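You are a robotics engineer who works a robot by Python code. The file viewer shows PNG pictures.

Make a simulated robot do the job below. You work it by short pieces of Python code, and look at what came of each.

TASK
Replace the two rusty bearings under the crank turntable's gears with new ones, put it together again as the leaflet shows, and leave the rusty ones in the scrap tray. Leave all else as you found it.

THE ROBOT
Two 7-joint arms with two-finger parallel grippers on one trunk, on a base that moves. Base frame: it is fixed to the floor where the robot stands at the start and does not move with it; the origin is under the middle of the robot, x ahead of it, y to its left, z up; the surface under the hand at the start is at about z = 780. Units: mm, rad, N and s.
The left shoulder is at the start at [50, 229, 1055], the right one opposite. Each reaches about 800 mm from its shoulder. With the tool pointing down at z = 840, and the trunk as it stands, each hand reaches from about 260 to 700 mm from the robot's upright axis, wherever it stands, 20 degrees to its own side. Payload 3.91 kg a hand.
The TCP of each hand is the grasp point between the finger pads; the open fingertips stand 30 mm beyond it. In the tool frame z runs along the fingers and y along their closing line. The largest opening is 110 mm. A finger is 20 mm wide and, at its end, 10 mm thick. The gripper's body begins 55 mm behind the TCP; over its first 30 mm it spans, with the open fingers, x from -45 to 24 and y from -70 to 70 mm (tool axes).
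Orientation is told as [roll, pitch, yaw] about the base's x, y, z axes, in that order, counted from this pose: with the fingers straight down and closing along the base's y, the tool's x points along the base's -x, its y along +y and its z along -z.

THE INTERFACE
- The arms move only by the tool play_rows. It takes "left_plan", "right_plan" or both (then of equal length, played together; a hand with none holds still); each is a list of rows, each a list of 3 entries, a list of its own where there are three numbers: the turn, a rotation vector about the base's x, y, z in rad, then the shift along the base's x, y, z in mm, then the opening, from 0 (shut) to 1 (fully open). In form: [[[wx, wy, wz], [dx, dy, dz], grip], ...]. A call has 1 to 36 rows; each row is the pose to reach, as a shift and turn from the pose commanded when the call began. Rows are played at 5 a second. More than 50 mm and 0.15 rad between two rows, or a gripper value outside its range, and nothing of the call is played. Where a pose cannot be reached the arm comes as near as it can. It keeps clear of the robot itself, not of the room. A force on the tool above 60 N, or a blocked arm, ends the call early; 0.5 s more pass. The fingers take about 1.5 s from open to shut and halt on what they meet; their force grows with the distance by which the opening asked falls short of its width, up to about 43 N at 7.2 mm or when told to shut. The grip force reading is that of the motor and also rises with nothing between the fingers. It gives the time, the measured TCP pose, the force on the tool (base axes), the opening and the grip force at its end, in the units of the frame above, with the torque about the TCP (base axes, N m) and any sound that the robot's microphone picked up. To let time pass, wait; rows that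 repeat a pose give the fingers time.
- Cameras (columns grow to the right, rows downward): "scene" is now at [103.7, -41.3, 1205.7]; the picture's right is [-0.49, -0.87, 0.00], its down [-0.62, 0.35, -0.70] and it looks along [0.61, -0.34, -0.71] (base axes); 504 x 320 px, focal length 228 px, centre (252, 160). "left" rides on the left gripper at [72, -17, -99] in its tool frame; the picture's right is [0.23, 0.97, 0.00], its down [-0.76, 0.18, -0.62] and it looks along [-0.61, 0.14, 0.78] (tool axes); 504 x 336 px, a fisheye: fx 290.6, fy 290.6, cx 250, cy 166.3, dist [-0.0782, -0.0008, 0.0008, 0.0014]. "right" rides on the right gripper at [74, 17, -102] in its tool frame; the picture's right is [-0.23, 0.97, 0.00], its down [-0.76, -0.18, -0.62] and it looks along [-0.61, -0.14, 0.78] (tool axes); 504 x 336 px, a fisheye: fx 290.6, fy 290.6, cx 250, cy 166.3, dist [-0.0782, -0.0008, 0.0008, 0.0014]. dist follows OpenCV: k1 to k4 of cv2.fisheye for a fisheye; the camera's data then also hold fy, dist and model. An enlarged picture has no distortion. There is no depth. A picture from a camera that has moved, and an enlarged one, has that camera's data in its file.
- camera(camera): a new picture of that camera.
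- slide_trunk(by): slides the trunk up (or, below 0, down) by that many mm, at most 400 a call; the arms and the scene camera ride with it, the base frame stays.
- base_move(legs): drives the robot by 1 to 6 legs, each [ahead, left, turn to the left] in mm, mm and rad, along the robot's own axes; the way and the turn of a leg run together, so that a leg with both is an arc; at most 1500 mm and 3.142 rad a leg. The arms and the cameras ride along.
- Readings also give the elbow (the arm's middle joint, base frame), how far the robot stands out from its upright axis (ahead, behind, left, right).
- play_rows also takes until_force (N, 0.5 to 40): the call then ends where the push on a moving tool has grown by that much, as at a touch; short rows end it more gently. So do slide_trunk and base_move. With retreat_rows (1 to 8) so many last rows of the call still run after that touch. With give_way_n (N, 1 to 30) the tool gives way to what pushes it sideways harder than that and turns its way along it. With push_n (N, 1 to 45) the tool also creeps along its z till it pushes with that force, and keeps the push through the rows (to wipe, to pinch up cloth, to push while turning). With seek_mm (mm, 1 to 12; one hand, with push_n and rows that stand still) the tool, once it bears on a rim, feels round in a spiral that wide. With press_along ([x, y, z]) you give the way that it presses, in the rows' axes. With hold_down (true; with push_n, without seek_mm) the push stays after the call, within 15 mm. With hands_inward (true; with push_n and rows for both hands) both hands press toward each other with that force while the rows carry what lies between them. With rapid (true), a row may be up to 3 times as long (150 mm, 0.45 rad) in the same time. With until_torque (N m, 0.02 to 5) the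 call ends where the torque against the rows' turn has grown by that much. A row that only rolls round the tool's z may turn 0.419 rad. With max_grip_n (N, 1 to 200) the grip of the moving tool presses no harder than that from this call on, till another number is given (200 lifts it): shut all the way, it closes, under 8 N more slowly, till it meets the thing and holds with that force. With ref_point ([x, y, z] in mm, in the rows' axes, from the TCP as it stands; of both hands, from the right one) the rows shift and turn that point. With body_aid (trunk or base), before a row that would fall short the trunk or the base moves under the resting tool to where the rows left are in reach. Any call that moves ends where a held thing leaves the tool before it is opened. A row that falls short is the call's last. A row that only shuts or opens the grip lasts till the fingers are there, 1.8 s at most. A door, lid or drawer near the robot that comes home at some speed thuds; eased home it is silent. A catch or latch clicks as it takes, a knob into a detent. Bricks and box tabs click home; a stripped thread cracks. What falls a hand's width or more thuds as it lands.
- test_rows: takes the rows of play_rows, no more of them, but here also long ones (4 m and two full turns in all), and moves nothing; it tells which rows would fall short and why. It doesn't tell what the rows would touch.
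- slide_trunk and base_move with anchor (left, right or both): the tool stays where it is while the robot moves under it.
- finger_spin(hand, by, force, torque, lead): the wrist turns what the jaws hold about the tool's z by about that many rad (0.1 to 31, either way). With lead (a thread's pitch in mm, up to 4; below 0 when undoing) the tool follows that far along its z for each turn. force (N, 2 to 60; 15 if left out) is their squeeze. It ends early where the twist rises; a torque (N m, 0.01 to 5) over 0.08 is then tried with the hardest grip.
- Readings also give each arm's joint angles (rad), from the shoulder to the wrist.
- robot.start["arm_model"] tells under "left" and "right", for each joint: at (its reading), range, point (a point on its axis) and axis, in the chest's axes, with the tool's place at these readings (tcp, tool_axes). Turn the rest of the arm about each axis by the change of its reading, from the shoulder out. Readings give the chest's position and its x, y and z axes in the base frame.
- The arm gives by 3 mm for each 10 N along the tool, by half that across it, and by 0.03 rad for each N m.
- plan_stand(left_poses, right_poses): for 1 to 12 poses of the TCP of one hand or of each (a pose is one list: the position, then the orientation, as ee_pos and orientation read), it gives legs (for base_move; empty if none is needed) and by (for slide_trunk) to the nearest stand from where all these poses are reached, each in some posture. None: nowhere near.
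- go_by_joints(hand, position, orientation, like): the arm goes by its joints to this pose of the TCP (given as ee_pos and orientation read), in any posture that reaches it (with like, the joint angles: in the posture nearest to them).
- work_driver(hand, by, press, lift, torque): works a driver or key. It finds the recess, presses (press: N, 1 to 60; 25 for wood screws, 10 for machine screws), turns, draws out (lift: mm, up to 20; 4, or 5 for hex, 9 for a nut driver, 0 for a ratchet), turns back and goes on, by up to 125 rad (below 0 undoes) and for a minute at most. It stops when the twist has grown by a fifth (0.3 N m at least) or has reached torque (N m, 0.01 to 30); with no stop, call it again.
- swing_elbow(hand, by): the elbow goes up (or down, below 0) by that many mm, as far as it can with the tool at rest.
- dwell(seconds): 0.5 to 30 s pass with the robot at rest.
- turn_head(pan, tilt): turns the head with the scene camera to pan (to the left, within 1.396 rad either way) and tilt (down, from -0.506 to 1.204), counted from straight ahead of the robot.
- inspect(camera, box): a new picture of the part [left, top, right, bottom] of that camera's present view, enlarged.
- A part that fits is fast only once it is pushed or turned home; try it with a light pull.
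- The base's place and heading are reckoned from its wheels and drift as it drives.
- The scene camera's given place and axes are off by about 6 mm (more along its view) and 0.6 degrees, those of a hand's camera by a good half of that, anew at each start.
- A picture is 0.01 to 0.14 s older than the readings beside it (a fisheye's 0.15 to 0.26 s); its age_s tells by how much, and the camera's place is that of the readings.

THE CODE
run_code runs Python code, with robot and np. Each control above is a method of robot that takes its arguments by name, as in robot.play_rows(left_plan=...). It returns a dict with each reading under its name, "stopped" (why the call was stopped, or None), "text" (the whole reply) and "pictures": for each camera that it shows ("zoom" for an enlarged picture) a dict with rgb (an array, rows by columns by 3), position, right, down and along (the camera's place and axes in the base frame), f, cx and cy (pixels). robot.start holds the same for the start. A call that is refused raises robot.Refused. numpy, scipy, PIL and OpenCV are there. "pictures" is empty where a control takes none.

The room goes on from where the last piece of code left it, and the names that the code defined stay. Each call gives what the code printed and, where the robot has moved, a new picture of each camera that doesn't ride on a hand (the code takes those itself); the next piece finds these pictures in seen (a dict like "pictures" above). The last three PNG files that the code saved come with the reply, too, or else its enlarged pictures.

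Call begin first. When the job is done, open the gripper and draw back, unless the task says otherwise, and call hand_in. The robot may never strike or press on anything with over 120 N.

Request:
begin()

```text
The code runs in /workdir/runs/start0.
time: 0.0
left_ee_pos: [416.3, 29.9, 1032.0]
left_orientation: [0.0, -0.001, -0.001]
left_ft_force: [0.1, 0.1, -0.5]
left_wrist_torque: [0.02, 0.0, -0.03]
left_opening: 110.0
left_grasp_force: 0.0
left_joint angles: [1.806, 0.314, -1.328, 1.625, -1.319, 1.866, -1.765]
left_elbow: [340.9, 306.5, 1129.9]
right_ee_pos: [382.4, -292.2, 1061.3]
right_orientation: [0.002, 0.0, -0.001]
right_ft_force: [0.3, -0.1, 0.0]
right_wrist_torque: [0.02, -0.03, -0.04]
right_opening: 110.2
right_grasp_force: 0.0
right_joint angles: [-0.29, 2.302, 0.571, 1.887, -0.855, 1.511, -2.529]
right_elbow: [123.9, -452.6, 1257.3]
trunk travel left (down, up): [-275.0, 228.0]
robot x, y, heading: [2.8, 3.7, -0.004]
stands out: [460.0, 295.0, 368.0, 527.0]
chest position: [-0.2, -0.2, 1055.0]
chest axes: [[1.0, 0.0, 0.0], [0.0, 1.0, 0.0], [0.0, 0.0, 1.0]]
head pan, tilt: [-0.508, 0.792]
at 0 s; pictures: scene
```

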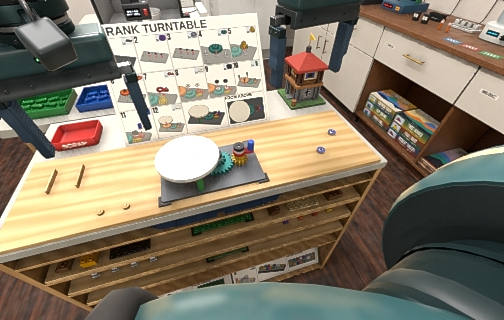

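```python
from PIL import Image
import cv2, json
def save(p, name, scale=1):
    im = Image.fromarray(np.asarray(p['rgb']).astype(np.uint8))
    if scale!=1: im = im.resize((im.width*scale, im.height*scale), Image.LANCZOS)
    im.save(name)
print(robot.start.keys())
print(robot.start['arm_model'])
r=robot.inspect(camera='scene', box=[100,10,280,145]); save(r['pictures']['zoom'],'a.png'); print(r['pictures']['zoom']['rgb'].shape)
print({k:v for k,v in r['pictures']['zoom'].items() if k!='rgb'})
r=robot.inspect(camera='scene', box=[145,120,285,215]); save(r['pictures']['zoom'],'b.png')
r=robot.inspect(camera='scene', box=[20,80,160,230]); save(r['pictures']['zoom'],'c.png')
```

```text
dict_keys(['stopped', 'text', 'time', 'left_ee_pos', 'left_orientation', 'left_ft_force', 'left_wrist_torque', 'left_opening', 'left_grasp_force', 'left_joint angles', 'left_elbow', 'right_ee_pos', 'right_orientation', 'right_ft_force', 'right_wrist_torque', 'right_opening', 'right_grasp_force', 'right_joint angles', 'right_elbow', 'trunk travel left (down, up)', 'robot x, y, heading', 'stands out', 'chest position', 'chest axes', 'head pan, tilt', 'pictures', 'arm_model'])
{'left': {'at': [1.80659, 0.31346, -1.32732, 1.6256, -1.31912, 1.86663, -1.76488], 'range': [[-1.15192, 2.96706], [-0.40143, 2.56563], [-2.56563, 2.56563], [0.03491, 2.51327], [-2.86234, 2.86234], [-2.00713, 2.00713], [-3.00197, 3.00197]], 'point': [[50.0, 164.6, 0.0], [50.0, 229.0, 0.0], [136.0, 257.7, 20.7], [341.4, 306.1, 75.0], [377.8, 221.1, 107.8], [415.2, 29.6, 167.2], [415.3, 29.6, 112.2]], 'axis': [[0.0, -1.0, 0.0], [-0.2336, 0.0, 0.9723], [-0.925, -0.3083, -0.2223], [0.299, -0.2293, -0.9263], [-0.1836, 0.9388, -0.2916], [0.9814, 0.192, 0.0004], [-0.0004, 0.0, 1.0]], 'slides': [False, False, False, False, False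, False, False], 'tcp': [415.3, 29.6, -22.8], 'tool_axes': [[-1.0, 0.0008, -0.0004], [0.0008, 1.0, 0.0], [0.0004, 0.0, -1.0]]}, 'right': {'at': [-0.28885, 2.30209, 0.5716, 1.88705, -0.85556, 1.51076, -2.52828], 'range': [[-1.15192, 2.96706], [-0.40143, 2.56563], [-2.56563, 2.56563], [0.03491, 2.51327], [-2.86234, 2.86234], [-2.00713, 2.00713], [-3.00197, 3.00197]], 'point': [[50.0, -164.6, 0.0], [50.0, -229.0, 0.0], [67.7, -298.2, 59.5], [127.4, -452.5, 201.4], [215.1, -409.2, 208.7], [381.6, -292.0, 196.5], [381.5, -291.9, 141.5]], 'axis': [[0.0, -1.0, 0.0], [-0.9586, 0.0, 0.2849], [0.1902, -0.7444, 0.6401], [-0.3402, 0.5616, 0.7542], [0.8161, 0.5748, -0.0599], [-0.5758, 0.8176, 0.001], [-0.0005, 0.0009, -1.0]], 'slides': [False, False, False, False, False, False, False], 'tcp': [381.5, -291.8, 6.5], 'tool_axes': [[-1.0, -0.0003, 0.0005], [-0.0003, 1.0, 0.0009], [-0.0005, 0.0009, -1.0]]}}
(320, 504, 3)
{'position': array([ 103.7,  -41.3, 1205.7]), 'right': array([-0.4856, -0.8742,  0.    ]), 'down': array([-0.622 ,  0.3455, -0.7027]), 'along': array([ 0.6143, -0.3412, -0.7115]), 'f': 541.0, 'cx': 399.0, 'cy': 355.6, 'age_s': 0.02}
at 0 s; pictures: a.png, b.png, c.png
```

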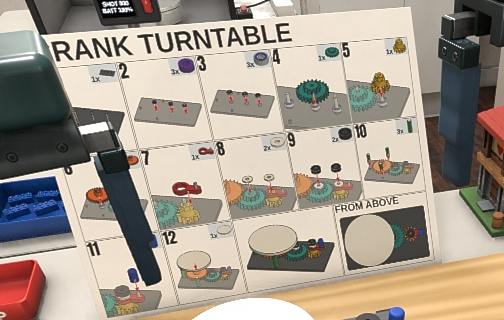

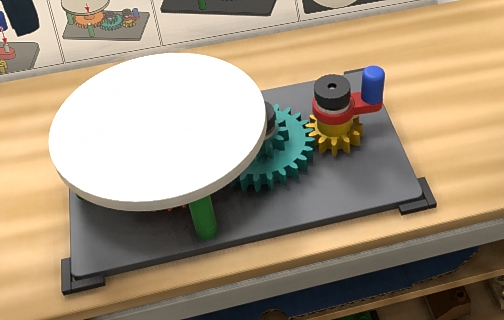

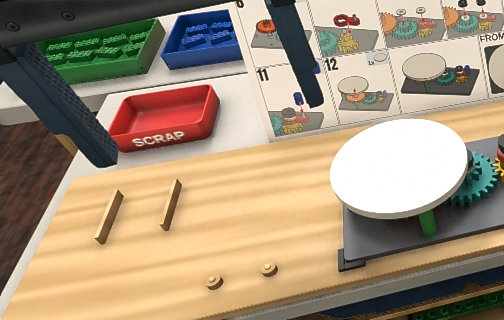

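```python
r=robot.camera(camera='left'); save(r['pictures']['left'],'a.png',2)
print({k:v for k,v in r['pictures']['left'].items() if k!='rgb'})
r=robot.camera(camera='right'); save(r['pictures']['right'],'b.png',2)
print({k:v for k,v in r['pictures']['right'].items() if k!='rgb'})
r=robot.inspect(camera='scene', box=[280,90,400,180]); save(r['pictures']['zoom'],'c.png',2)
```

```text
{'position': array([ 342.4,   12.7, 1131.5]), 'right': array([-2.276e-01,  9.737e-01,  1.000e-04]), 'down': array([0.7616, 0.178 , 0.6231]), 'along': array([ 0.6068,  0.1419, -0.7821]), 'f': 290.6, 'cx': 250.0, 'cy': 166.3, 'fy': 290.6, 'dist': array([-0.0782, -0.0008,  0.0008,  0.0014]), 'model': 'fisheye', 'age_s': 0.24}
{'position': array([ 308.4, -273.4, 1162.3]), 'right': array([2.271e-01, 9.739e-01, 6.000e-04]), 'down': array([ 0.7626, -0.1782,  0.6219]), 'along': array([ 0.6056, -0.1407, -0.7832]), 'f': 290.6, 'cx': 250.0, 'cy': 166.3, 'fy': 290.6, 'dist': array([-0.0782, -0.0008,  0.0008,  0.0014]), 'model': 'fisheye', 'age_s': 0.198}
at 0 s; pictures: a.png, b.png, c.png
```

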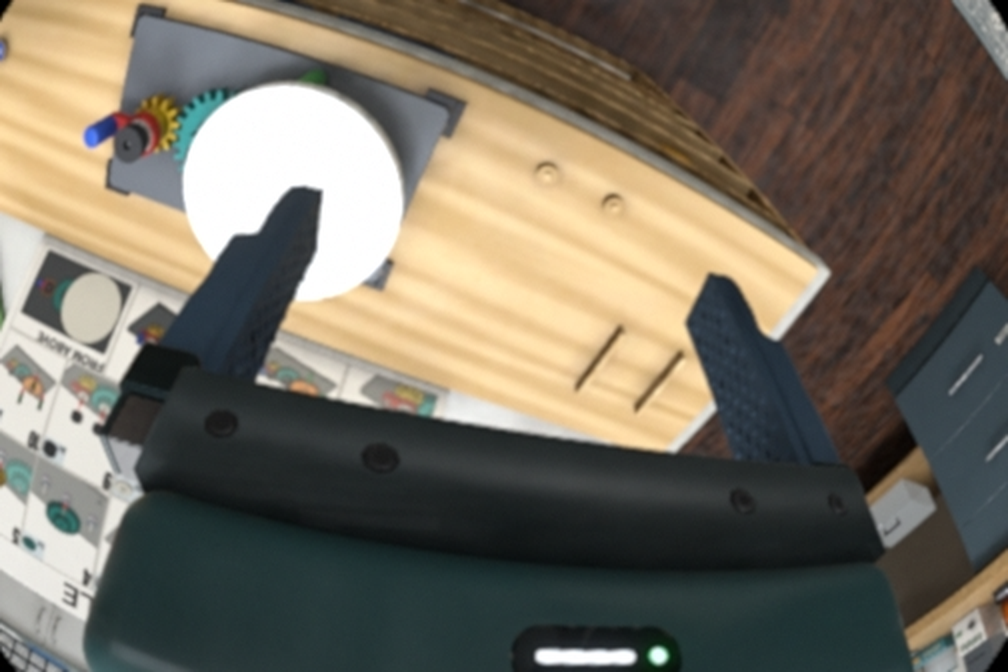

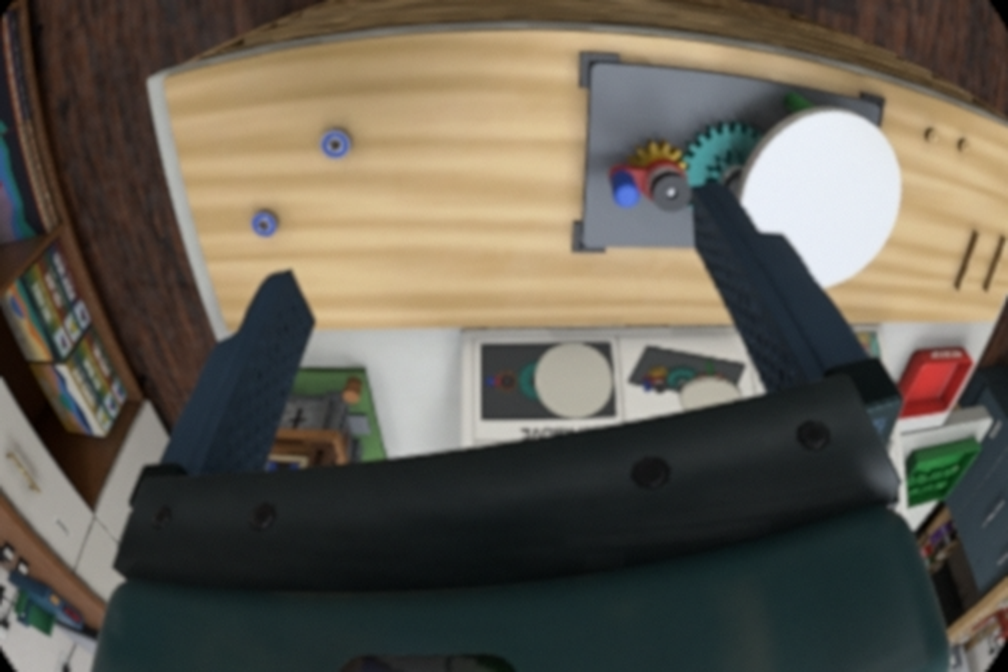

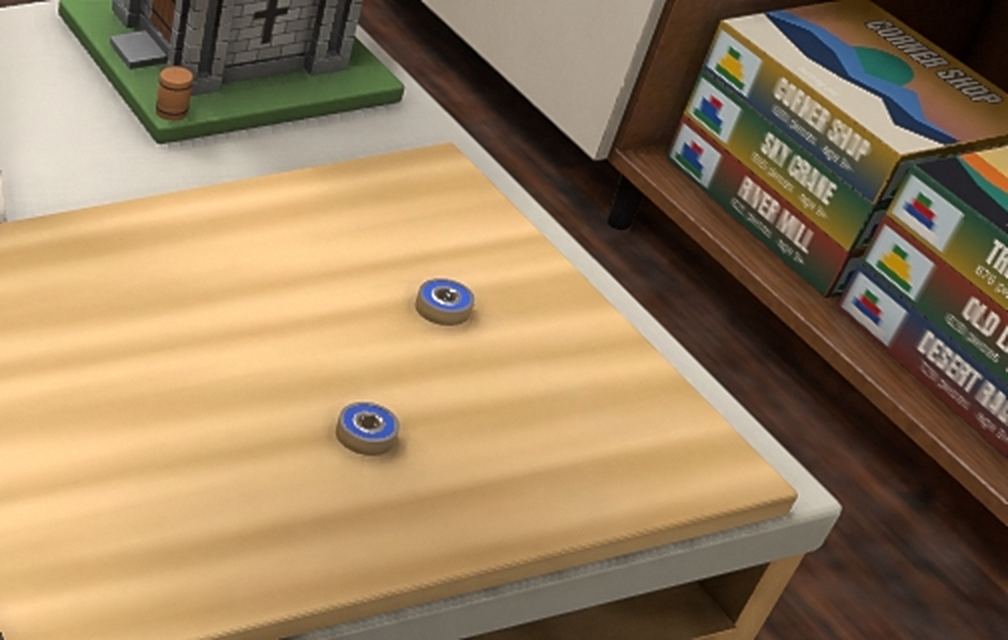

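```python
from scipy.spatial.transform import Rotation as Rot
R0=np.diag([-1.,1.,-1.])
S={'last':robot.start}
GR={'left':1.0,'right':1.0}
def upd(r):
    if 'left_ee_pos' in r: S['last']=r
    return r
def pos(h): return np.array(S['last'][h+'_ee_pos'],float)
def rot(h): return Rot.from_euler('xyz',S['last'][h+'_orientation'])
def rep(h,r=None):
    r=r or S['last']
    print(h,'t',r['time'],'pos',r[h+'_ee_pos'],'ori',r[h+'_orientation'],'F',r[h+'_ft_force'],'T',r[h+'_wrist_torque'],'open',r[h+'_opening'],'gf',r[h+'_grasp_force'],'stop',r['stopped'])
    for l in r['text'].split('\n'):
        if any(w in l.lower() for w in ['sound','heard','click','thud','short','felt']): print('   >>',l)
def rows_to(h,p=None,ori=None,grip=None,step=40,astep=0.13,hold=0,n=None):
    p0=pos(h); d=np.zeros(3) if p is None else np.array(p,float)-p0
    w=np.zeros(3) if ori is None else ((ori if isinstance(ori,Rot) else Rot.from_euler('xyz',ori))*rot(h).inv()).as_rotvec()
    g=GR[h] if grip is None else grip
    if n is None: n=max(1,int(np.ceil(np.linalg.norm(d)/step)),int(np.ceil(np.linalg.norm(w)/astep)))
    rows=[[list(w*(i+1)/n),list(d*(i+1)/n),g] for i in range(n)]
    rows+= [rows[-1]]*hold
    return rows,g
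def play(h,rows,**kw):
    rows=[[[float(x) for x in a],[float(x) for x in b],float(c)] for a,b,c in rows]
    r=upd(robot.play_rows(**{h+'_plan':rows},**kw)); GR[h]=rows[-1][2]
    return r
def move(h,p=None,ori=None,grip=None,step=40,astep=0.13,hold=0,quiet=False,**kw):
    rows,g=rows_to(h,p,ori,grip,step,astep,hold)
    r=play(h,rows,**kw)
    if not quiet or r['stopped']: rep(h)
    return r
def rel(h,d,w=(0,0,0),grip=None,step=40,astep=0.13,hold=0,quiet=False,**kw):
    d=np.array(d,float); w=np.array(w,float); g=GR[h] if grip is None else grip
    n=max(1,int(np.ceil(np.linalg.norm(d)/step)),int(np.ceil(np.linalg.norm(w)/astep)))
    rows=[[w*(i+1)/n,d*(i+1)/n,g] for i in range(n)]; rows+=[rows[-1]]*hold
    r=play(h,rows,**kw)
    if not quiet or r['stopped']: rep(h)
    return r
def ray(p,u,v):
    if p.get('model')=='fisheye':
        K=np.array([[p['f'],0,p['cx']],[0,p['fy'],p['cy']],[0,0,1.]])
        x,y=cv2.fisheye.undistortPoints(np.array([[[u,v]]],float),K,np.array(p['dist'],float))[0,0]
    else: x,y=(u-p['cx'])/p['f'],(v-p['cy'])/p['f']
    d=np.array(p['along'])+x*np.array(p['right'])+y*np.array(p['down'])
    return np.array(p['position'],float),d/np.linalg.norm(d)
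def onz(p,u,v,z):
    o,d=ray(p,u,v); return o+d*(z-o[2])/d[2]
def proj(p,X):
    X=np.atleast_2d(np.array(X,float))-p['position']
    c=np.stack([X@p['right'],X@p['down'],X@p['along']],1)
    if p.get('model')=='fisheye':
        r=np.hypot(c[:,0],c[:,1]); th=np.arctan2(r,c[:,2]); k=p['dist']
        td=th*(1+k[0]*th**2+k[1]*th**4+k[2]*th**6+k[3]*th**8)
        return np.stack([p['cx']+p['f']*td*c[:,0]/r,p['cy']+p['fy']*td*c[:,1]/r],1)
    return np.stack([p['cx']+p['f']*c[:,0]/c[:,2],p['cy']+p['f']*c[:,1]/c[:,2]],1)
def tri(obs):
    A=np.zeros((3,3));b=np.zeros(3);L=[]
    for p,u,v in obs:
        o,d=ray(p,u,v);M=np.eye(3)-np.outer(d,d);A+=M;b+=M@o;L.append((o,M))
    X=np.linalg.solve(A,b)
    return X,[float(np.linalg.norm(M@(X-o))) for o,M in L]
def cam(c): return robot.camera(camera=c)['pictures'][c]
def zoom(c,box): return robot.inspect(camera=c,box=[int(round(b)) for b in box])['pictures']['zoom']
r=move('left',[380,280,1060])
print(r['text'])
r=upd(robot.turn_head(pan=-0.1,tilt=0.6))
```

```text
left t 1.9 pos [379.9, 279.7, 1060.1] ori [-0.004, -0.003, -0.002] F [0.1, 0.1, -0.1] T [0.03, 0.02, -0.04] open 110.0 gf 0.1 stop None
time: 1.9
left_ee_pos: [379.9, 279.7, 1060.1]
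left_orientation: [-0.004, -0.003, -0.002]
left_ft_force: [0.1, 0.1, -0.1]
left_wrist_torque: [0.03, 0.02, -0.04]
left_opening: 110.0
left_grasp_force: 0.1
left_joint angles: [2.051, 1.063, -1.501, 1.899, -1.169, 1.943, -2.22]
left_elbow: [196.8, 489.6, 1132.9]
right_ee_pos: [382.4, -292.3, 1061.3]
right_orientation: [0.002, 0.0, -0.001]
right_ft_force: [-0.7, 0.1, -0.9]
right_wrist_torque: [-0.01, -0.01, 0.01]
right_opening: 110.2
right_grasp_force: 0.0
right_joint angles: [-0.288, 2.302, 0.572, 1.885, -0.853, 1.513, -2.529]
right_elbow: [127.2, -451.8, 1254.1]
left joints allow a turn about the tool's z of: [0.698, -5.411]
trunk travel left (down, up): [-275.0, 228.0]
robot x, y, heading: [2.8, 3.7, -0.004]
stands out: [429.0, 295.0, 554.0, 527.0]
chest position: [0.1, -0.7, 1053.5]
chest axes: [[1.0, -0.0001, 0.0], [0.0001, 1.0, 0.0001], [0.0, -0.0001, 1.0]]
head pan, tilt: [-0.508, 0.792]
at 3 s; pictures: scene
```

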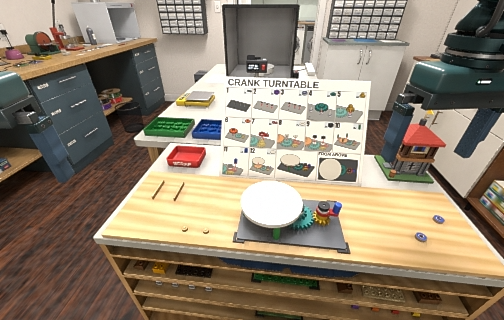

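```python
P0=seen['scene']
save(zoom('scene',[220,75,304,128]),'a.png',2)
save(zoom('scene',[290,80,374,133]),'b.png',2)
save(zoom('scene',[218,112,302,165]),'c.png',2)
```

```text
at 3 s; pictures: a.png, b.png, c.png
```

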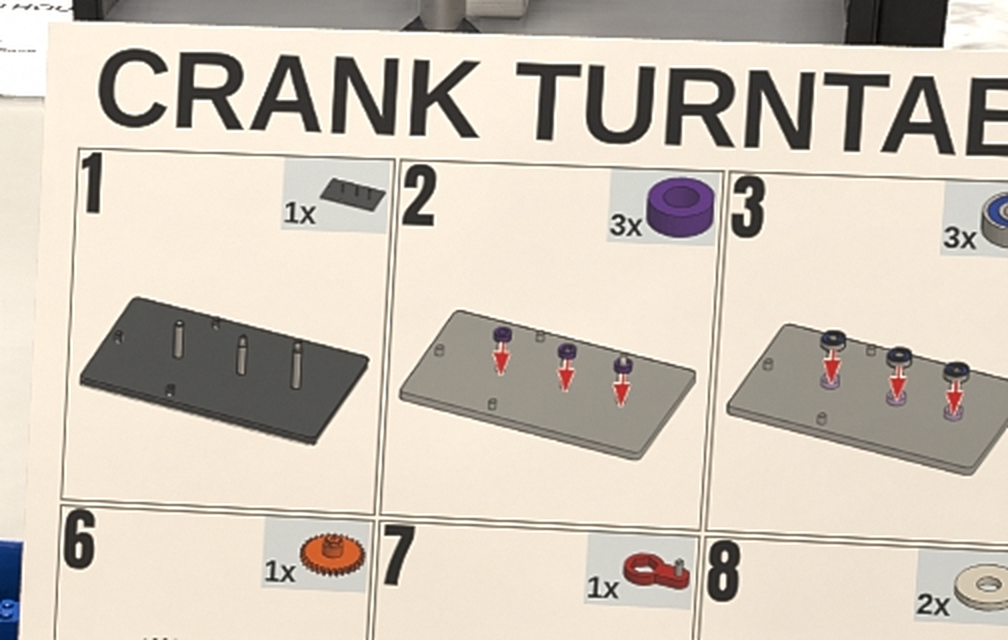

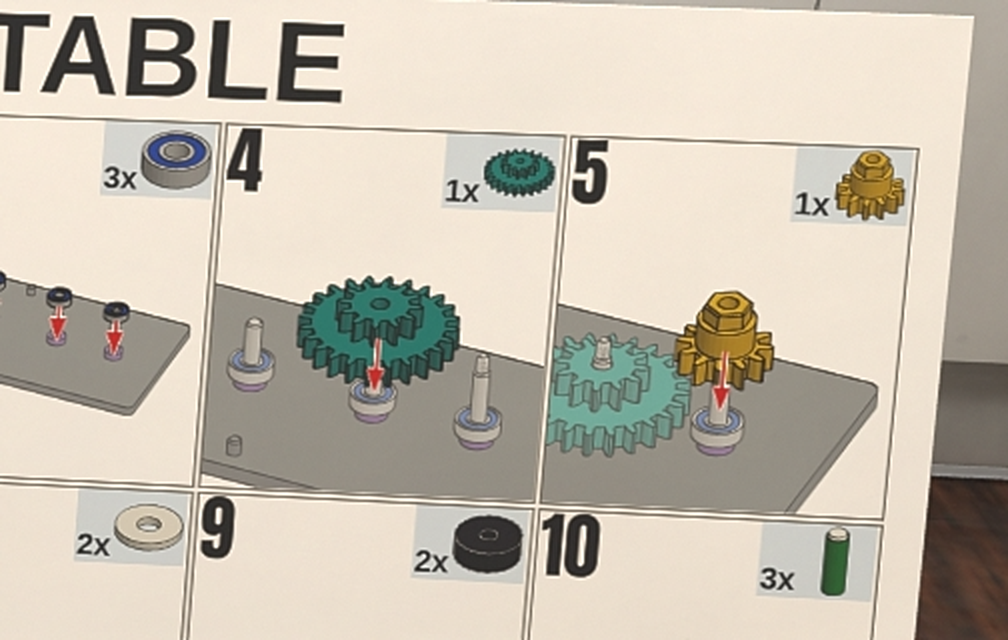

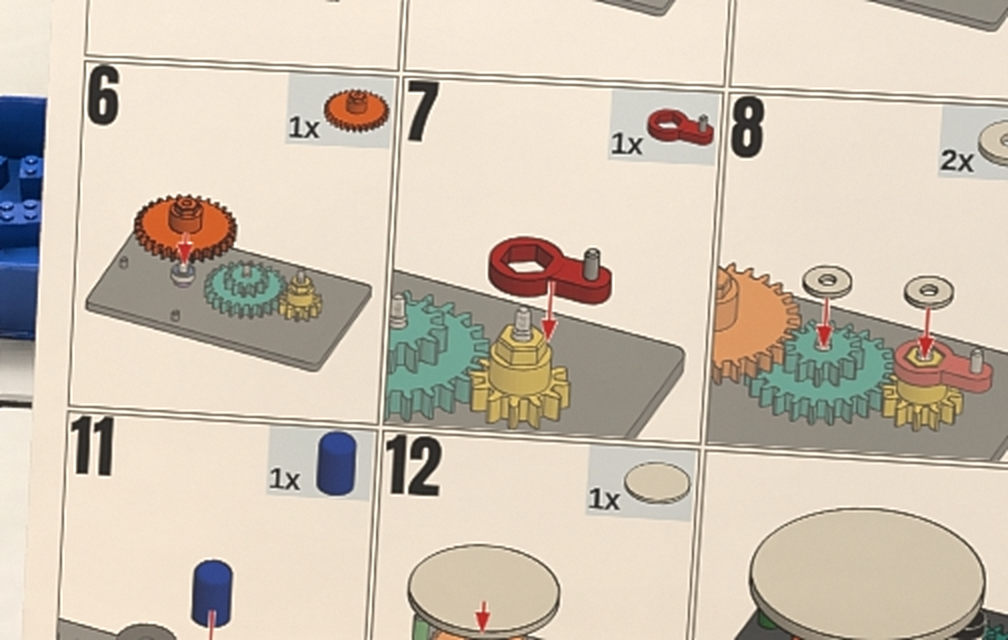

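```python
save(zoom('scene',[286,112,370,165]),'a.png',2)
save(zoom('scene',[218,135,302,188]),'b.png',2)
save(zoom('scene',[286,138,370,191]),'c.png',2)
```

```text
at 3 s; pictures: a.png, b.png, c.png
```

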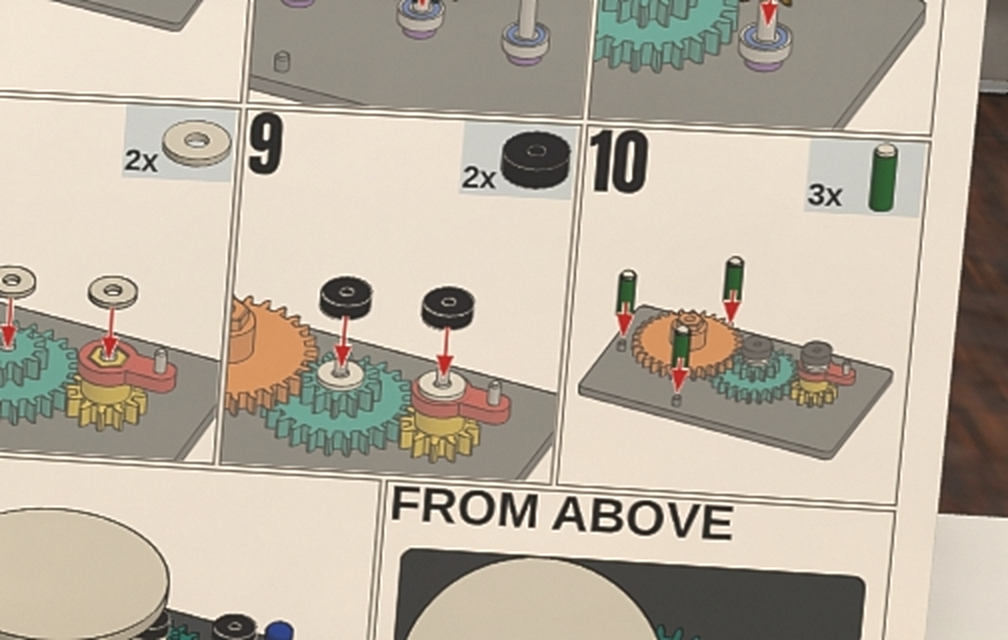

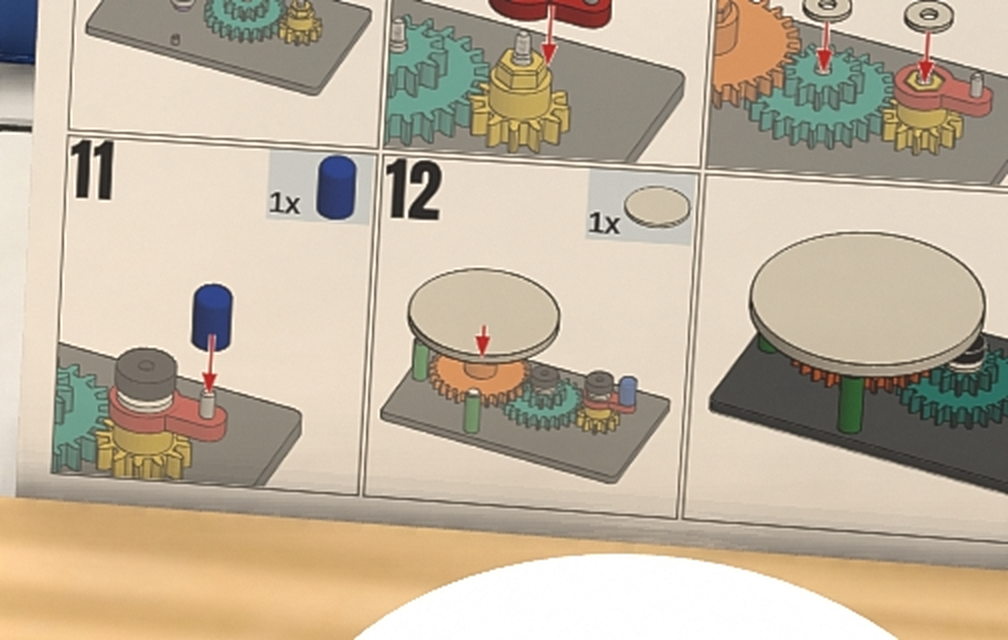

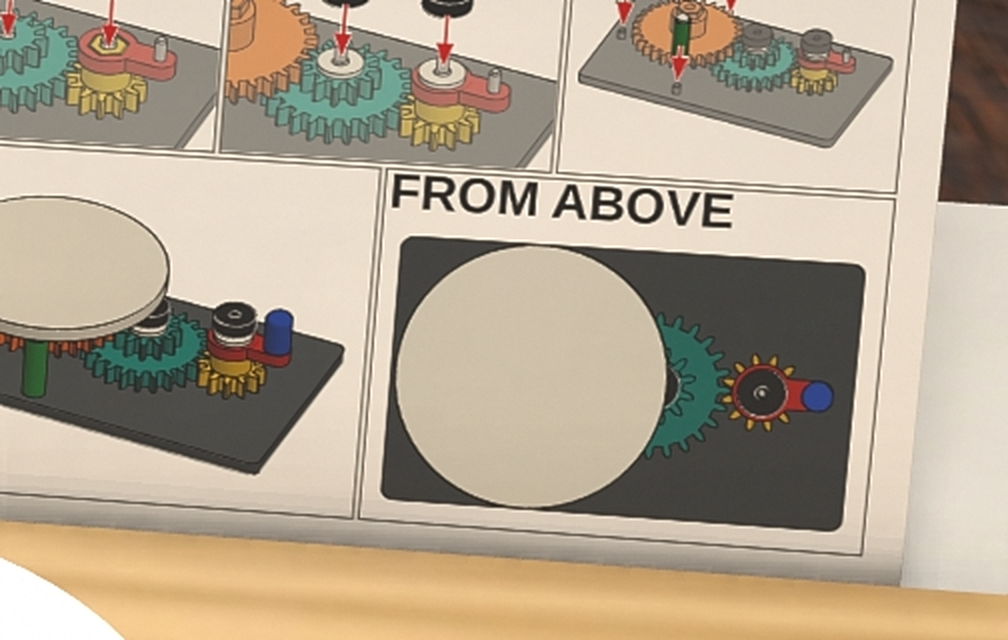

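```python
r=upd(robot.turn_head(pan=-0.1,tilt=0.9))
P0=cam('scene')
print({k:v for k,v in P0.items() if k!='rgb'})
save(P0,'a.png',2)
z1=zoom('scene',[230,105,356,185]); save(z1,'b.png',2)
z2=zoom('scene',[120,70,260,175]); save(z2,'c.png',2)
```

```text
{'position': array([ 108. ,   -7.9, 1195.6]), 'right': array([-0.1002, -0.995 ,  0.    ]), 'down': array([-0.78  ,  0.0786, -0.6209]), 'along': array([ 0.6177, -0.0622, -0.7839]), 'f': 228.2, 'cx': 252.0, 'cy': 160.0, 'age_s': 0.033}
at 4 s; pictures: scene, a.png, b.png, c.png
```

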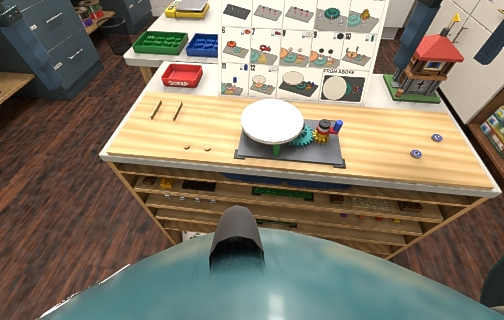

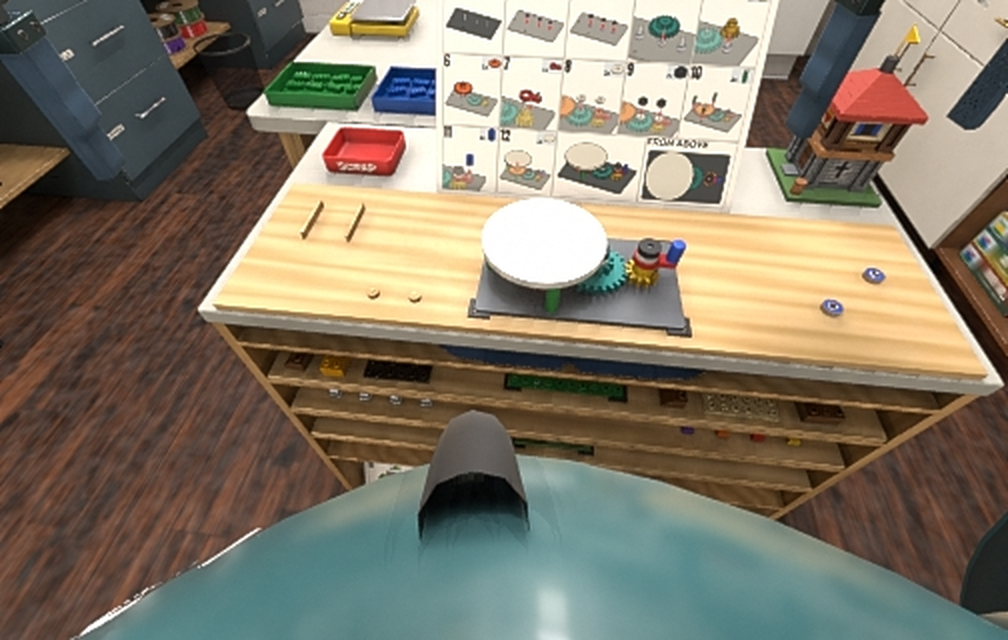

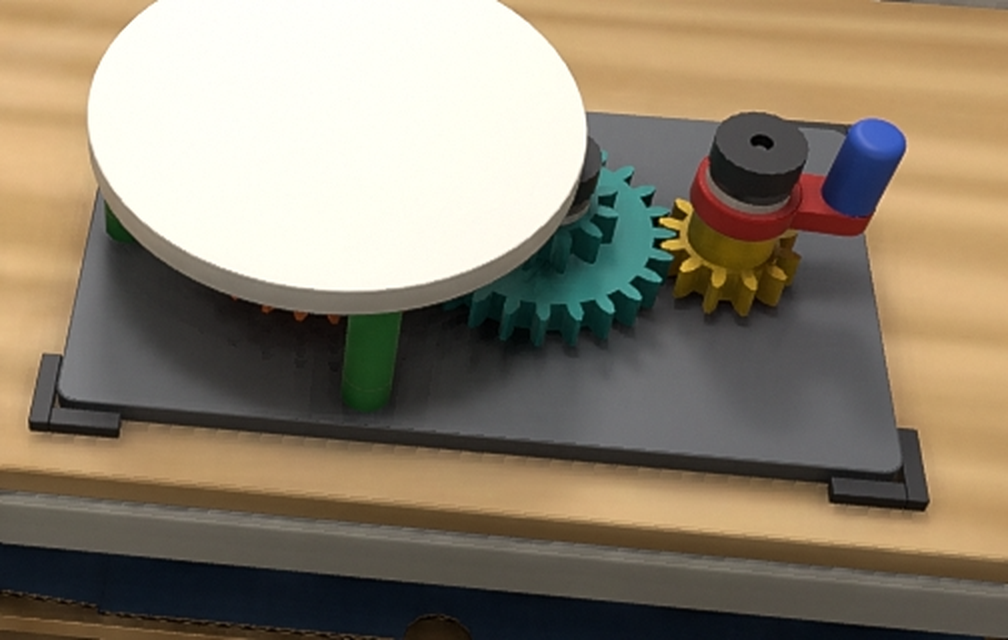

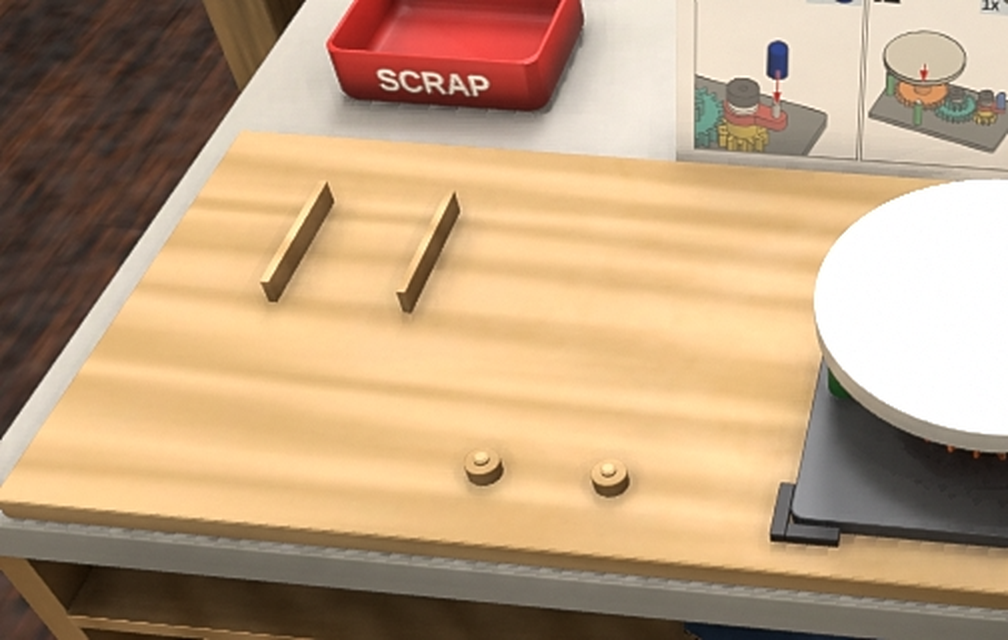

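```python
np.set_printoptions(precision=2,suppress=True,linewidth=150)
def o2(p,u,v,z): return onz(p,u/2,v/2,z)
for n,u,v,z in [('plate FL',58,402,786),('plate FR',902,475,786),('plate BR',850,127,786),('nut top',761,141,840),('handle top',876,138,850),('post base',367,395,786),('platL',88,110,845),('platR',587,130,845),('platF',330,291,845)]:
    print(n,o2(z1,u,v,z))
for n,u,v,z in [('peg1',481,458,790),('peg2',608,470,790),('rail1a',266,282,795),('rail1b',327,183,795),('rail2a',402,293,795),('rail2b',455,193,795),('board BL',240,133,780),('board FL',0,508,780),('scrapFL',330,50,795),('scrapFR',540,60,795),('leaf BL',677,160,770)]:
    print(n,o2(z2,u,v,z))
for n,u,v,z in [('b1',832,305,787),('b2',874,273,787),('board FR',990,372,780),('board BR',890,225,780),('leaf BR',727,208,775),('castle',800,203,775)]:
    print(n,o2(P0,u,v,z))
```

```text
plate FL [448.23  -7.65 786.  ]
plate FR [ 397.73 -242.78  786.  ]
plate BR [ 539.95 -275.73  786.  ]
nut top [ 479.82 -213.2   840.  ]
handle top [ 467.35 -239.59  850.  ]
post base [441.84 -97.55 786.  ]
platL [506.53 -22.75 845.  ]
platR [ 483.97 -162.68  845.  ]
platF [429.75 -80.84 845.  ]
peg1 [488.47 111.86 790.  ]
peg2 [477.14  62.17 790.  ]
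rail1a [596.97 211.03 795.  ]
rail1b [664.77 194.84 795.  ]
rail2a [583.84 151.61 795.  ]
rail2b [651.3  135.09 795.  ]
board BL [730.99 251.54 780.  ]
board FL [490.07 299.5  780.  ]
scrapFL [776.73 209.39 795.  ]
scrapFR [756.77 101.72 795.  ]
leaf BL [700.88  35.66 770.  ]
b1 [ 413.76 -425.26  787.  ]
b2 [ 458.05 -505.59  787.  ]
board FR [ 313.28 -549.03  780.  ]
board BR [ 549.41 -592.    780.  ]
leaf BR [ 614.26 -385.96  775.  ]
castle [ 614.74 -497.8   775.  ]
at 4 s; pictures: none, as the robot has not moved
```

```python
move('right',[330,-400,1060])
r=upd(robot.slide_trunk(by=-265,anchor='both')); print(r['text'])
r=upd(robot.turn_head(pan=-0.3,tilt=0.25))
P1=cam('scene'); print({k:v for k,v in P1.items() if k!='rgb'})
print(proj(P1,[[495,-93,820],[480,-213,810]]))
```

```text
right t 5.4 pos [327.8, -399.0, 1058.6] ori [0.006, -0.003, 0.001] F [-1.4, -0.3, 0.1] T [-0.03, 0.02, 0.0] open 110.2 gf 0.1 stop None
time: 8.5
left_ee_pos: [380.5, 280.7, 1061.4]
left_orientation: [0.0, 0.001, -0.002]
left_ft_force: [-0.4, -0.4, -0.3]
left_wrist_torque: [0.0, 0.03, -0.03]
left_opening: 110.0
left_grasp_force: 0.0
left_joint angles: [2.747, 0.712, -2.131, 1.391, -0.796, 2.012, -2.538]
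left_elbow: [152.3, 420.5, 1107.9]
right_ee_pos: [327.6, -401.7, 1059.5]
right_orientation: [0.002, 0.001, 0.001]
right_ft_force: [-0.2, 0.9, -0.1]
right_wrist_torque: [-0.02, -0.02, 0.01]
right_opening: 110.2
right_grasp_force: 0.0
right_joint angles: [0.01, 2.342, 0.457, 1.421, -0.782, 2.012, -2.922]
right_elbow: [64.2, -447.6, 1109.2]
right hand out of reach, approached as far as the arm can: row 1
trunk travel left (down, up): [-107.0, 396.0]
robot x, y, heading: [2.8, 3.7, -0.004]
stands out: [428.0, 295.0, 492.0, 515.0]
chest position: [-0.3, 0.3, 886.4]
chest axes: [[1.0, 0.0, 0.0], [0.0, 1.0, 0.0], [0.0, 0.0, 1.0]]
head pan, tilt: [-0.101, 0.901]
{'position': array([ 123.9,  -29.2, 1088.7]), 'right': array([-0.3 , -0.96,  0.  ]), 'down': array([-0.24,  0.07, -0.97]), 'along': array([ 0.93, -0.29, -0.25]), 'f': 228.2, 'cx': 252.0, 'cy': 160.0, 'age_s': 0.031}
[[226.02 249.65]
 [287.57 247.35]]
at 10 s; pictures: scene
```

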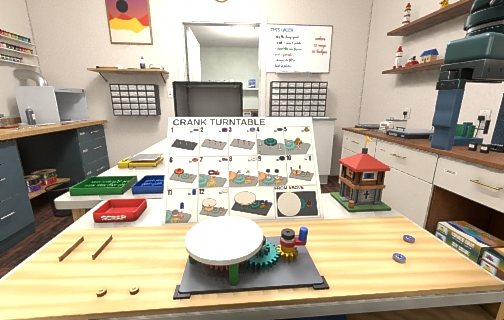

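```python
r=upd(robot.slide_trunk(by=-105)); rep('left'); rep('right')
r=upd(robot.turn_head(pan=-0.3,tilt=0.8))
P1=cam('scene'); print({k:v for k,v in P1.items() if k!='rgb'})
c=proj(P1,[[495,-93,820],[480,-213,810]]);print(c)
z3=zoom('scene',[c[0,0]-55,c[0,1]-35,c[0,0]+55,c[0,1]+35]); save(z3,'a.png',2)
z4=zoom('scene',[c[1,0]-52,c[1,1]-30,c[1,0]+32,c[1,1]+23]); save(z4,'b.png',2)
```

```text
left t 11.7 pos [380.3, 280.5, 955.8] ori [0.0, -0.001, -0.002] F [0.0, -0.9, 0.0] T [0.03, 0.01, 0.0] open 110.0 gf 0.0 stop None
right t 11.7 pos [327.6, -400.1, 955.2] ori [0.002, 0.001, 0.001] F [-0.2, 0.1, -0.4] T [0.0, 0.02, -0.03] open 110.2 gf 0.1 stop None
{'position': array([110.3, -25. , 932.2]), 'right': array([-0.3 , -0.96,  0.  ]), 'down': array([-0.68,  0.21, -0.7 ]), 'along': array([ 0.67, -0.21, -0.72]), 'f': 228.2, 'cx': 252.0, 'cy': 160.0, 'age_s': 0.047}
[[220.28  30.24]
 [295.05  32.86]]
Traceback (most recent call last):
  File "code9", line 6, in <module>
    z3=zoom('scene',[c[0,0]-55,c[0,1]-35,c[0,0]+55,c[0,1]+35]); save(z3,'a.png',2)
  File "code3", line 64, in zoom
    def zoom(c,box): return robot.inspect(camera=c,box=[int(round(b)) for b in box])['pictures']['zoom']
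                            ~~~~~~~~~~~~~^^^^^^^^^^^^^^^^^^^^^^^^^^^^^^^^^^^^^^^^^^^
Refused: -5 is not a number from 0 to 320
at 13 s; pictures: scene
```

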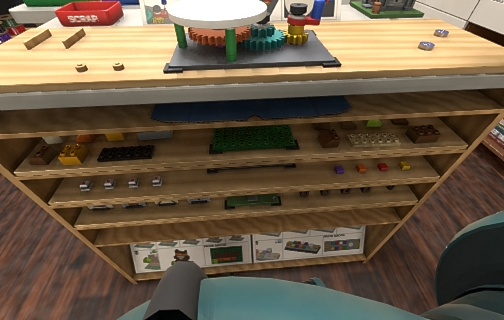

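```python
r=upd(robot.turn_head(pan=-0.3,tilt=0.74))
def zoomat(c,X,w=84,p=None):
    p=p or cam(c)
    H,W=p['rgb'].shape[:2]
    u,v=proj(p,X)[0]; h=w*H/W
    l=int(round(np.clip(u-w/2,0,W-w))); t=int(round(np.clip(v-h/2,0,H-h-1)))
    return zoom(c,[l,t,l+w,t+int(round(h))])
z3=zoomat('scene',[495,-93,820],110); save(z3,'a.png',2)
z4=zoomat('scene',[480,-195,815],84); save(z4,'b.png',2)
z5=zoomat('scene',[550,130,790],130); save(z5,'c.png',2)
```

```text
at 14 s; pictures: scene, a.png, b.png, c.png
```

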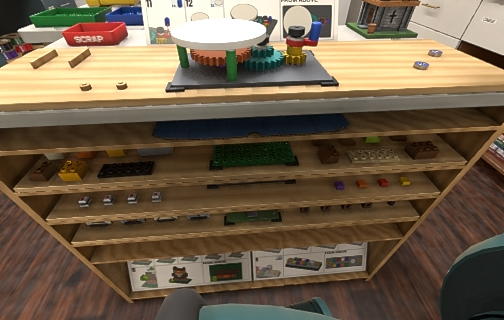

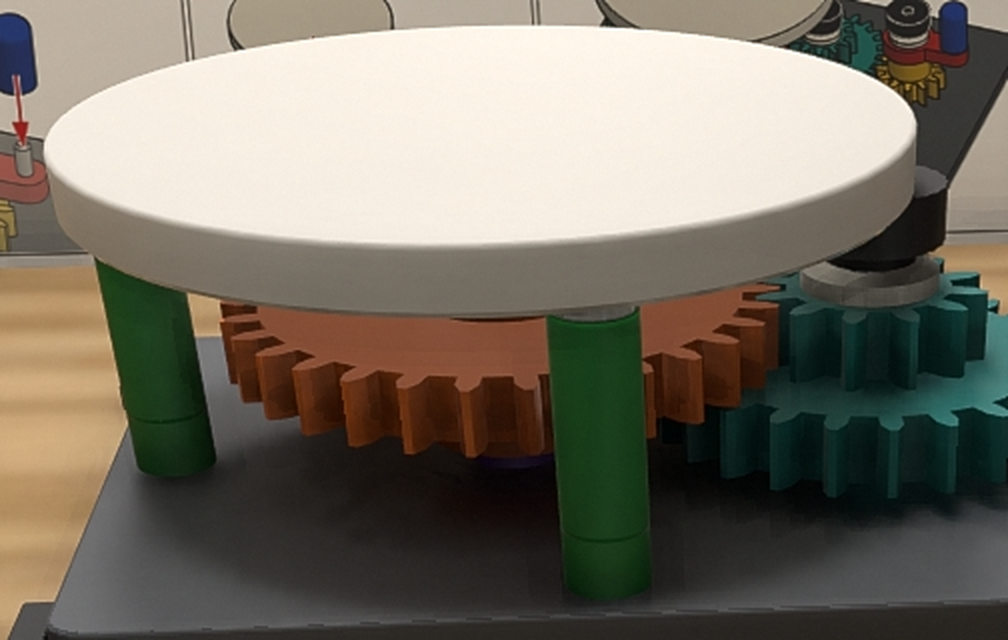

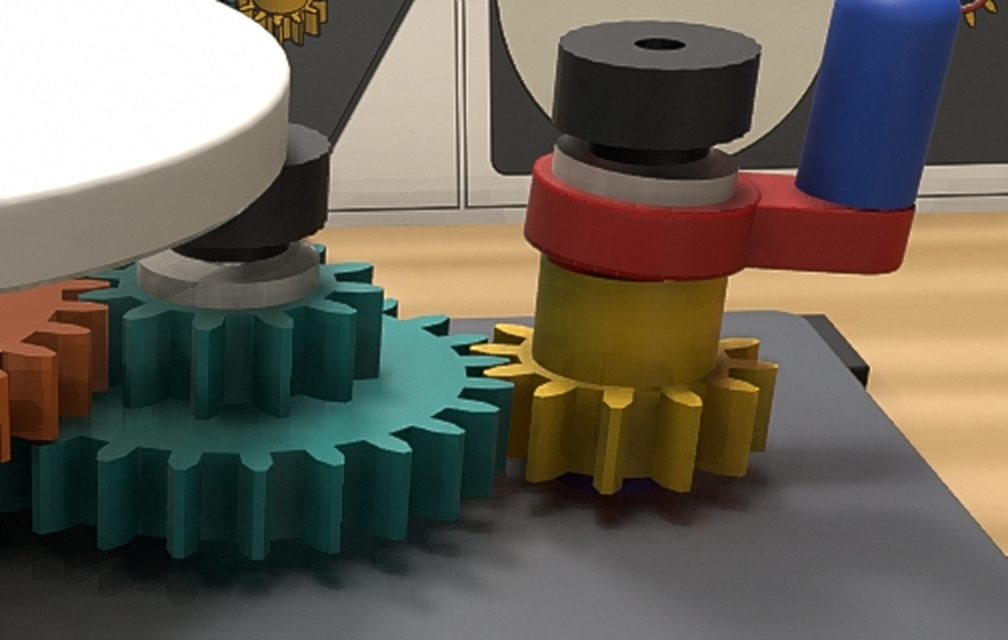

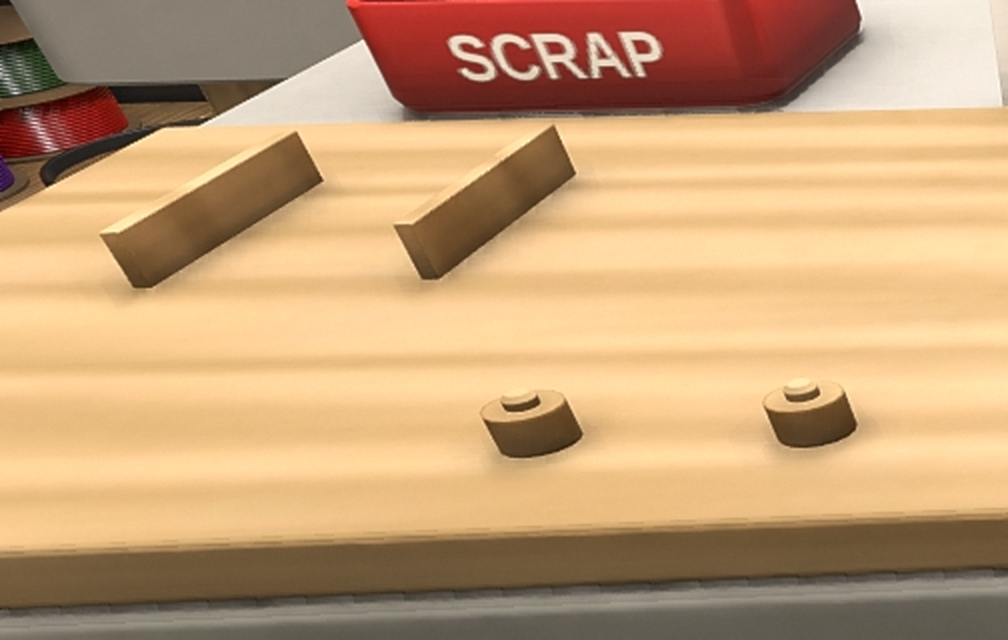

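```python
r=upd(robot.slide_trunk(by=240)); rep('left'); rep('right')
move('right',[400,-250,1050],[0,0,-0.21])
move('left',[420,150,1050],[0,0,1.36])
r=upd(robot.turn_head(pan=0.0,tilt=0.4))
print(r['text'])
a=zoomat('scene',pos('left')+[0,0,30],170); save(a,'a.png',2)
b=zoomat('scene',pos('right')+[0,0,30],170); save(b,'b.png',2)
```

```text
left t 17.7 pos [380.8, 280.2, 1194.8] ori [0.0, 0.001, 0.0] F [-0.7, 0.8, 0.0] T [-0.01, -0.01, 0.02] open 110.0 gf 0.1 stop None
right t 17.7 pos [327.3, -400.3, 1194.0] ori [0.002, 0.001, 0.001] F [0.5, -0.2, -0.3] T [0.0, 0.01, 0.02] open 110.2 gf 0.0 stop None
right t 19.5 pos [397.8, -247.7, 1049.2] ori [-0.002, -0.002, -0.21] F [-1.1, 0.5, 0.9] T [0.01, 0.0, -0.03] open 110.2 gf 0.1 stop None
left t 22.2 pos [418.5, 149.4, 1049.0] ori [0.003, 0.002, 1.364] F [0.4, -0.1, 0.2] T [0.01, -0.01, 0.02] open 110.0 gf 0.0 stop None
time: 23.4
left_ee_pos: [418.4, 149.4, 1049.3]
left_orientation: [0.002, 0.001, 1.359]
left_ft_force: [0.6, -0.5, 0.5]
left_wrist_torque: [0.02, -0.01, 0.01]
left_opening: 110.0
left_grasp_force: 0.1
left_joint angles: [2.517, 0.541, -2.142, 1.684, -0.799, 1.529, -0.894]
left_elbow: [219.3, 374.7, 1237.3]
right_ee_pos: [399.9, -249.0, 1052.3]
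right_orientation: [-0.002, -0.002, -0.21]
right_ft_force: [-0.1, 0.3, 0.7]
right_wrist_torque: [0.01, 0.0, 0.0]
right_opening: 110.2
right_grasp_force: 0.1
right_joint angles: [-0.398, 2.412, 0.726, 1.792, -0.805, 1.534, -2.25]
right_elbow: [157.7, -424.8, 1240.0]
trunk travel left (down, up): [-242.0, 261.0]
robot x, y, heading: [2.8, 3.7, -0.004]
stands out: [490.0, 295.0, 447.0, 501.0]
chest position: [-0.5, 0.2, 1022.1]
chest axes: [[1.0, 0.0, 0.0], [0.0, 1.0, 0.0], [0.0, 0.0, 1.0]]
head pan, tilt: [0.0, 0.4]
at 23 s; pictures: scene, a.png, b.png
```

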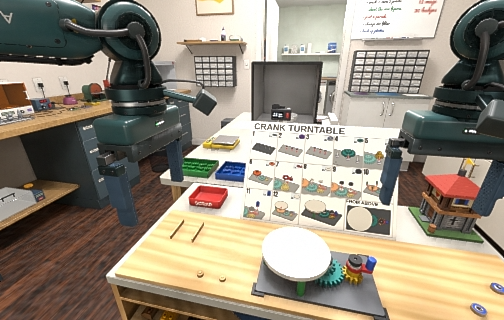

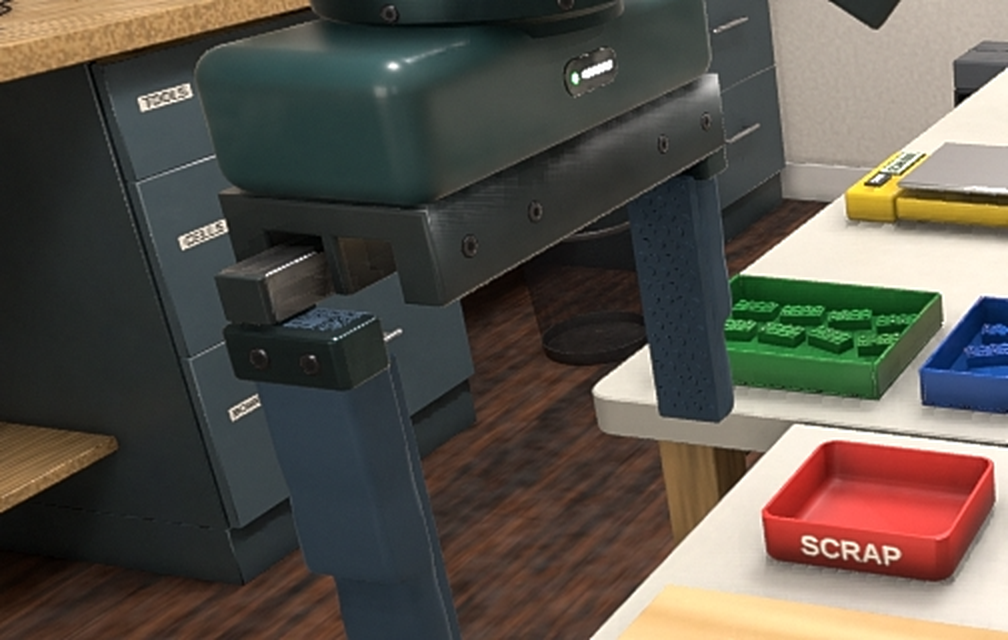

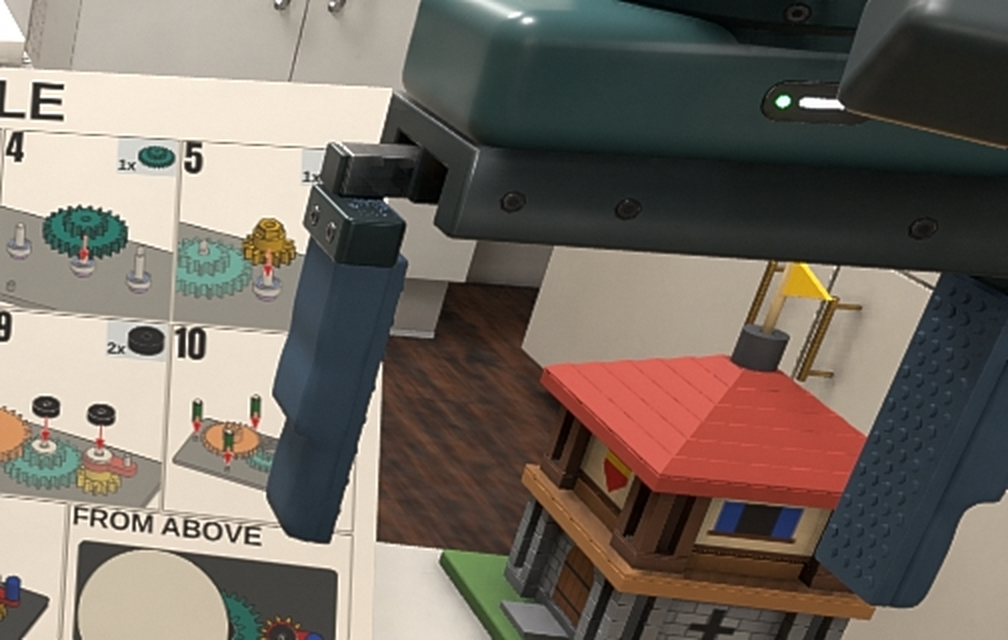

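```python
move('left',[400,280,1030],[0,0,0])
move('right',[440,-440,900],[0,0,-0.21],hold=2)
upd(robot.dwell(seconds=0.5)); rep('right')
p=cam('right'); save(p,'a.png',2)
z=zoomat('right',[414,-425,787],84,p); save(z,'b.png',2); print({k:v for k,v in z.items() if k!='rgb'})
print({k:v for k,v in p.items() if k!='rgb'})
```

```text
left t 26.0 pos [399.5, 281.1, 1030.9] ori [-0.006, -0.002, 0.0] F [1.1, 0.8, 0.6] T [0.01, -0.01, 0.02] open 110.0 gf 0.0 stop None
right t 28.1 pos [439.3, -440.7, 899.8] ori [0.0, -0.001, -0.21] F [-0.3, -0.3, -0.8] T [0.0, 0.01, 0.02] open 110.2 gf 0.0 stop None
right t 28.6 pos [439.3, -440.6, 900.0] ori [0.0, -0.002, -0.21] F [-0.2, 0.7, 0.4] T [0.0, -0.01, -0.01] open 110.2 gf 0.0 stop None
{'position': array([ 372.1, -406.7, 1001. ]), 'right': array([ 0.42,  0.91, -0.  ]), 'down': array([ 0.71, -0.33,  0.62]), 'along': array([ 0.56, -0.26, -0.78]), 'f': 1497.7, 'cx': 239.2, 'cy': 1017.5, 'age_s': 0.21}
{'position': array([ 372.1, -406.7, 1001. ]), 'right': array([ 0.42,  0.91, -0.  ]), 'down': array([ 0.71, -0.33,  0.62]), 'along': array([ 0.56, -0.26, -0.78]), 'f': 290.6, 'cx': 250.0, 'cy': 166.3, 'fy': 290.6, 'dist': array([-0.08, -0.  ,  0.  ,  0.  ]), 'model': 'fisheye', 'age_s': 0.21}
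at 29 s; pictures: scene, a.png, b.png
```

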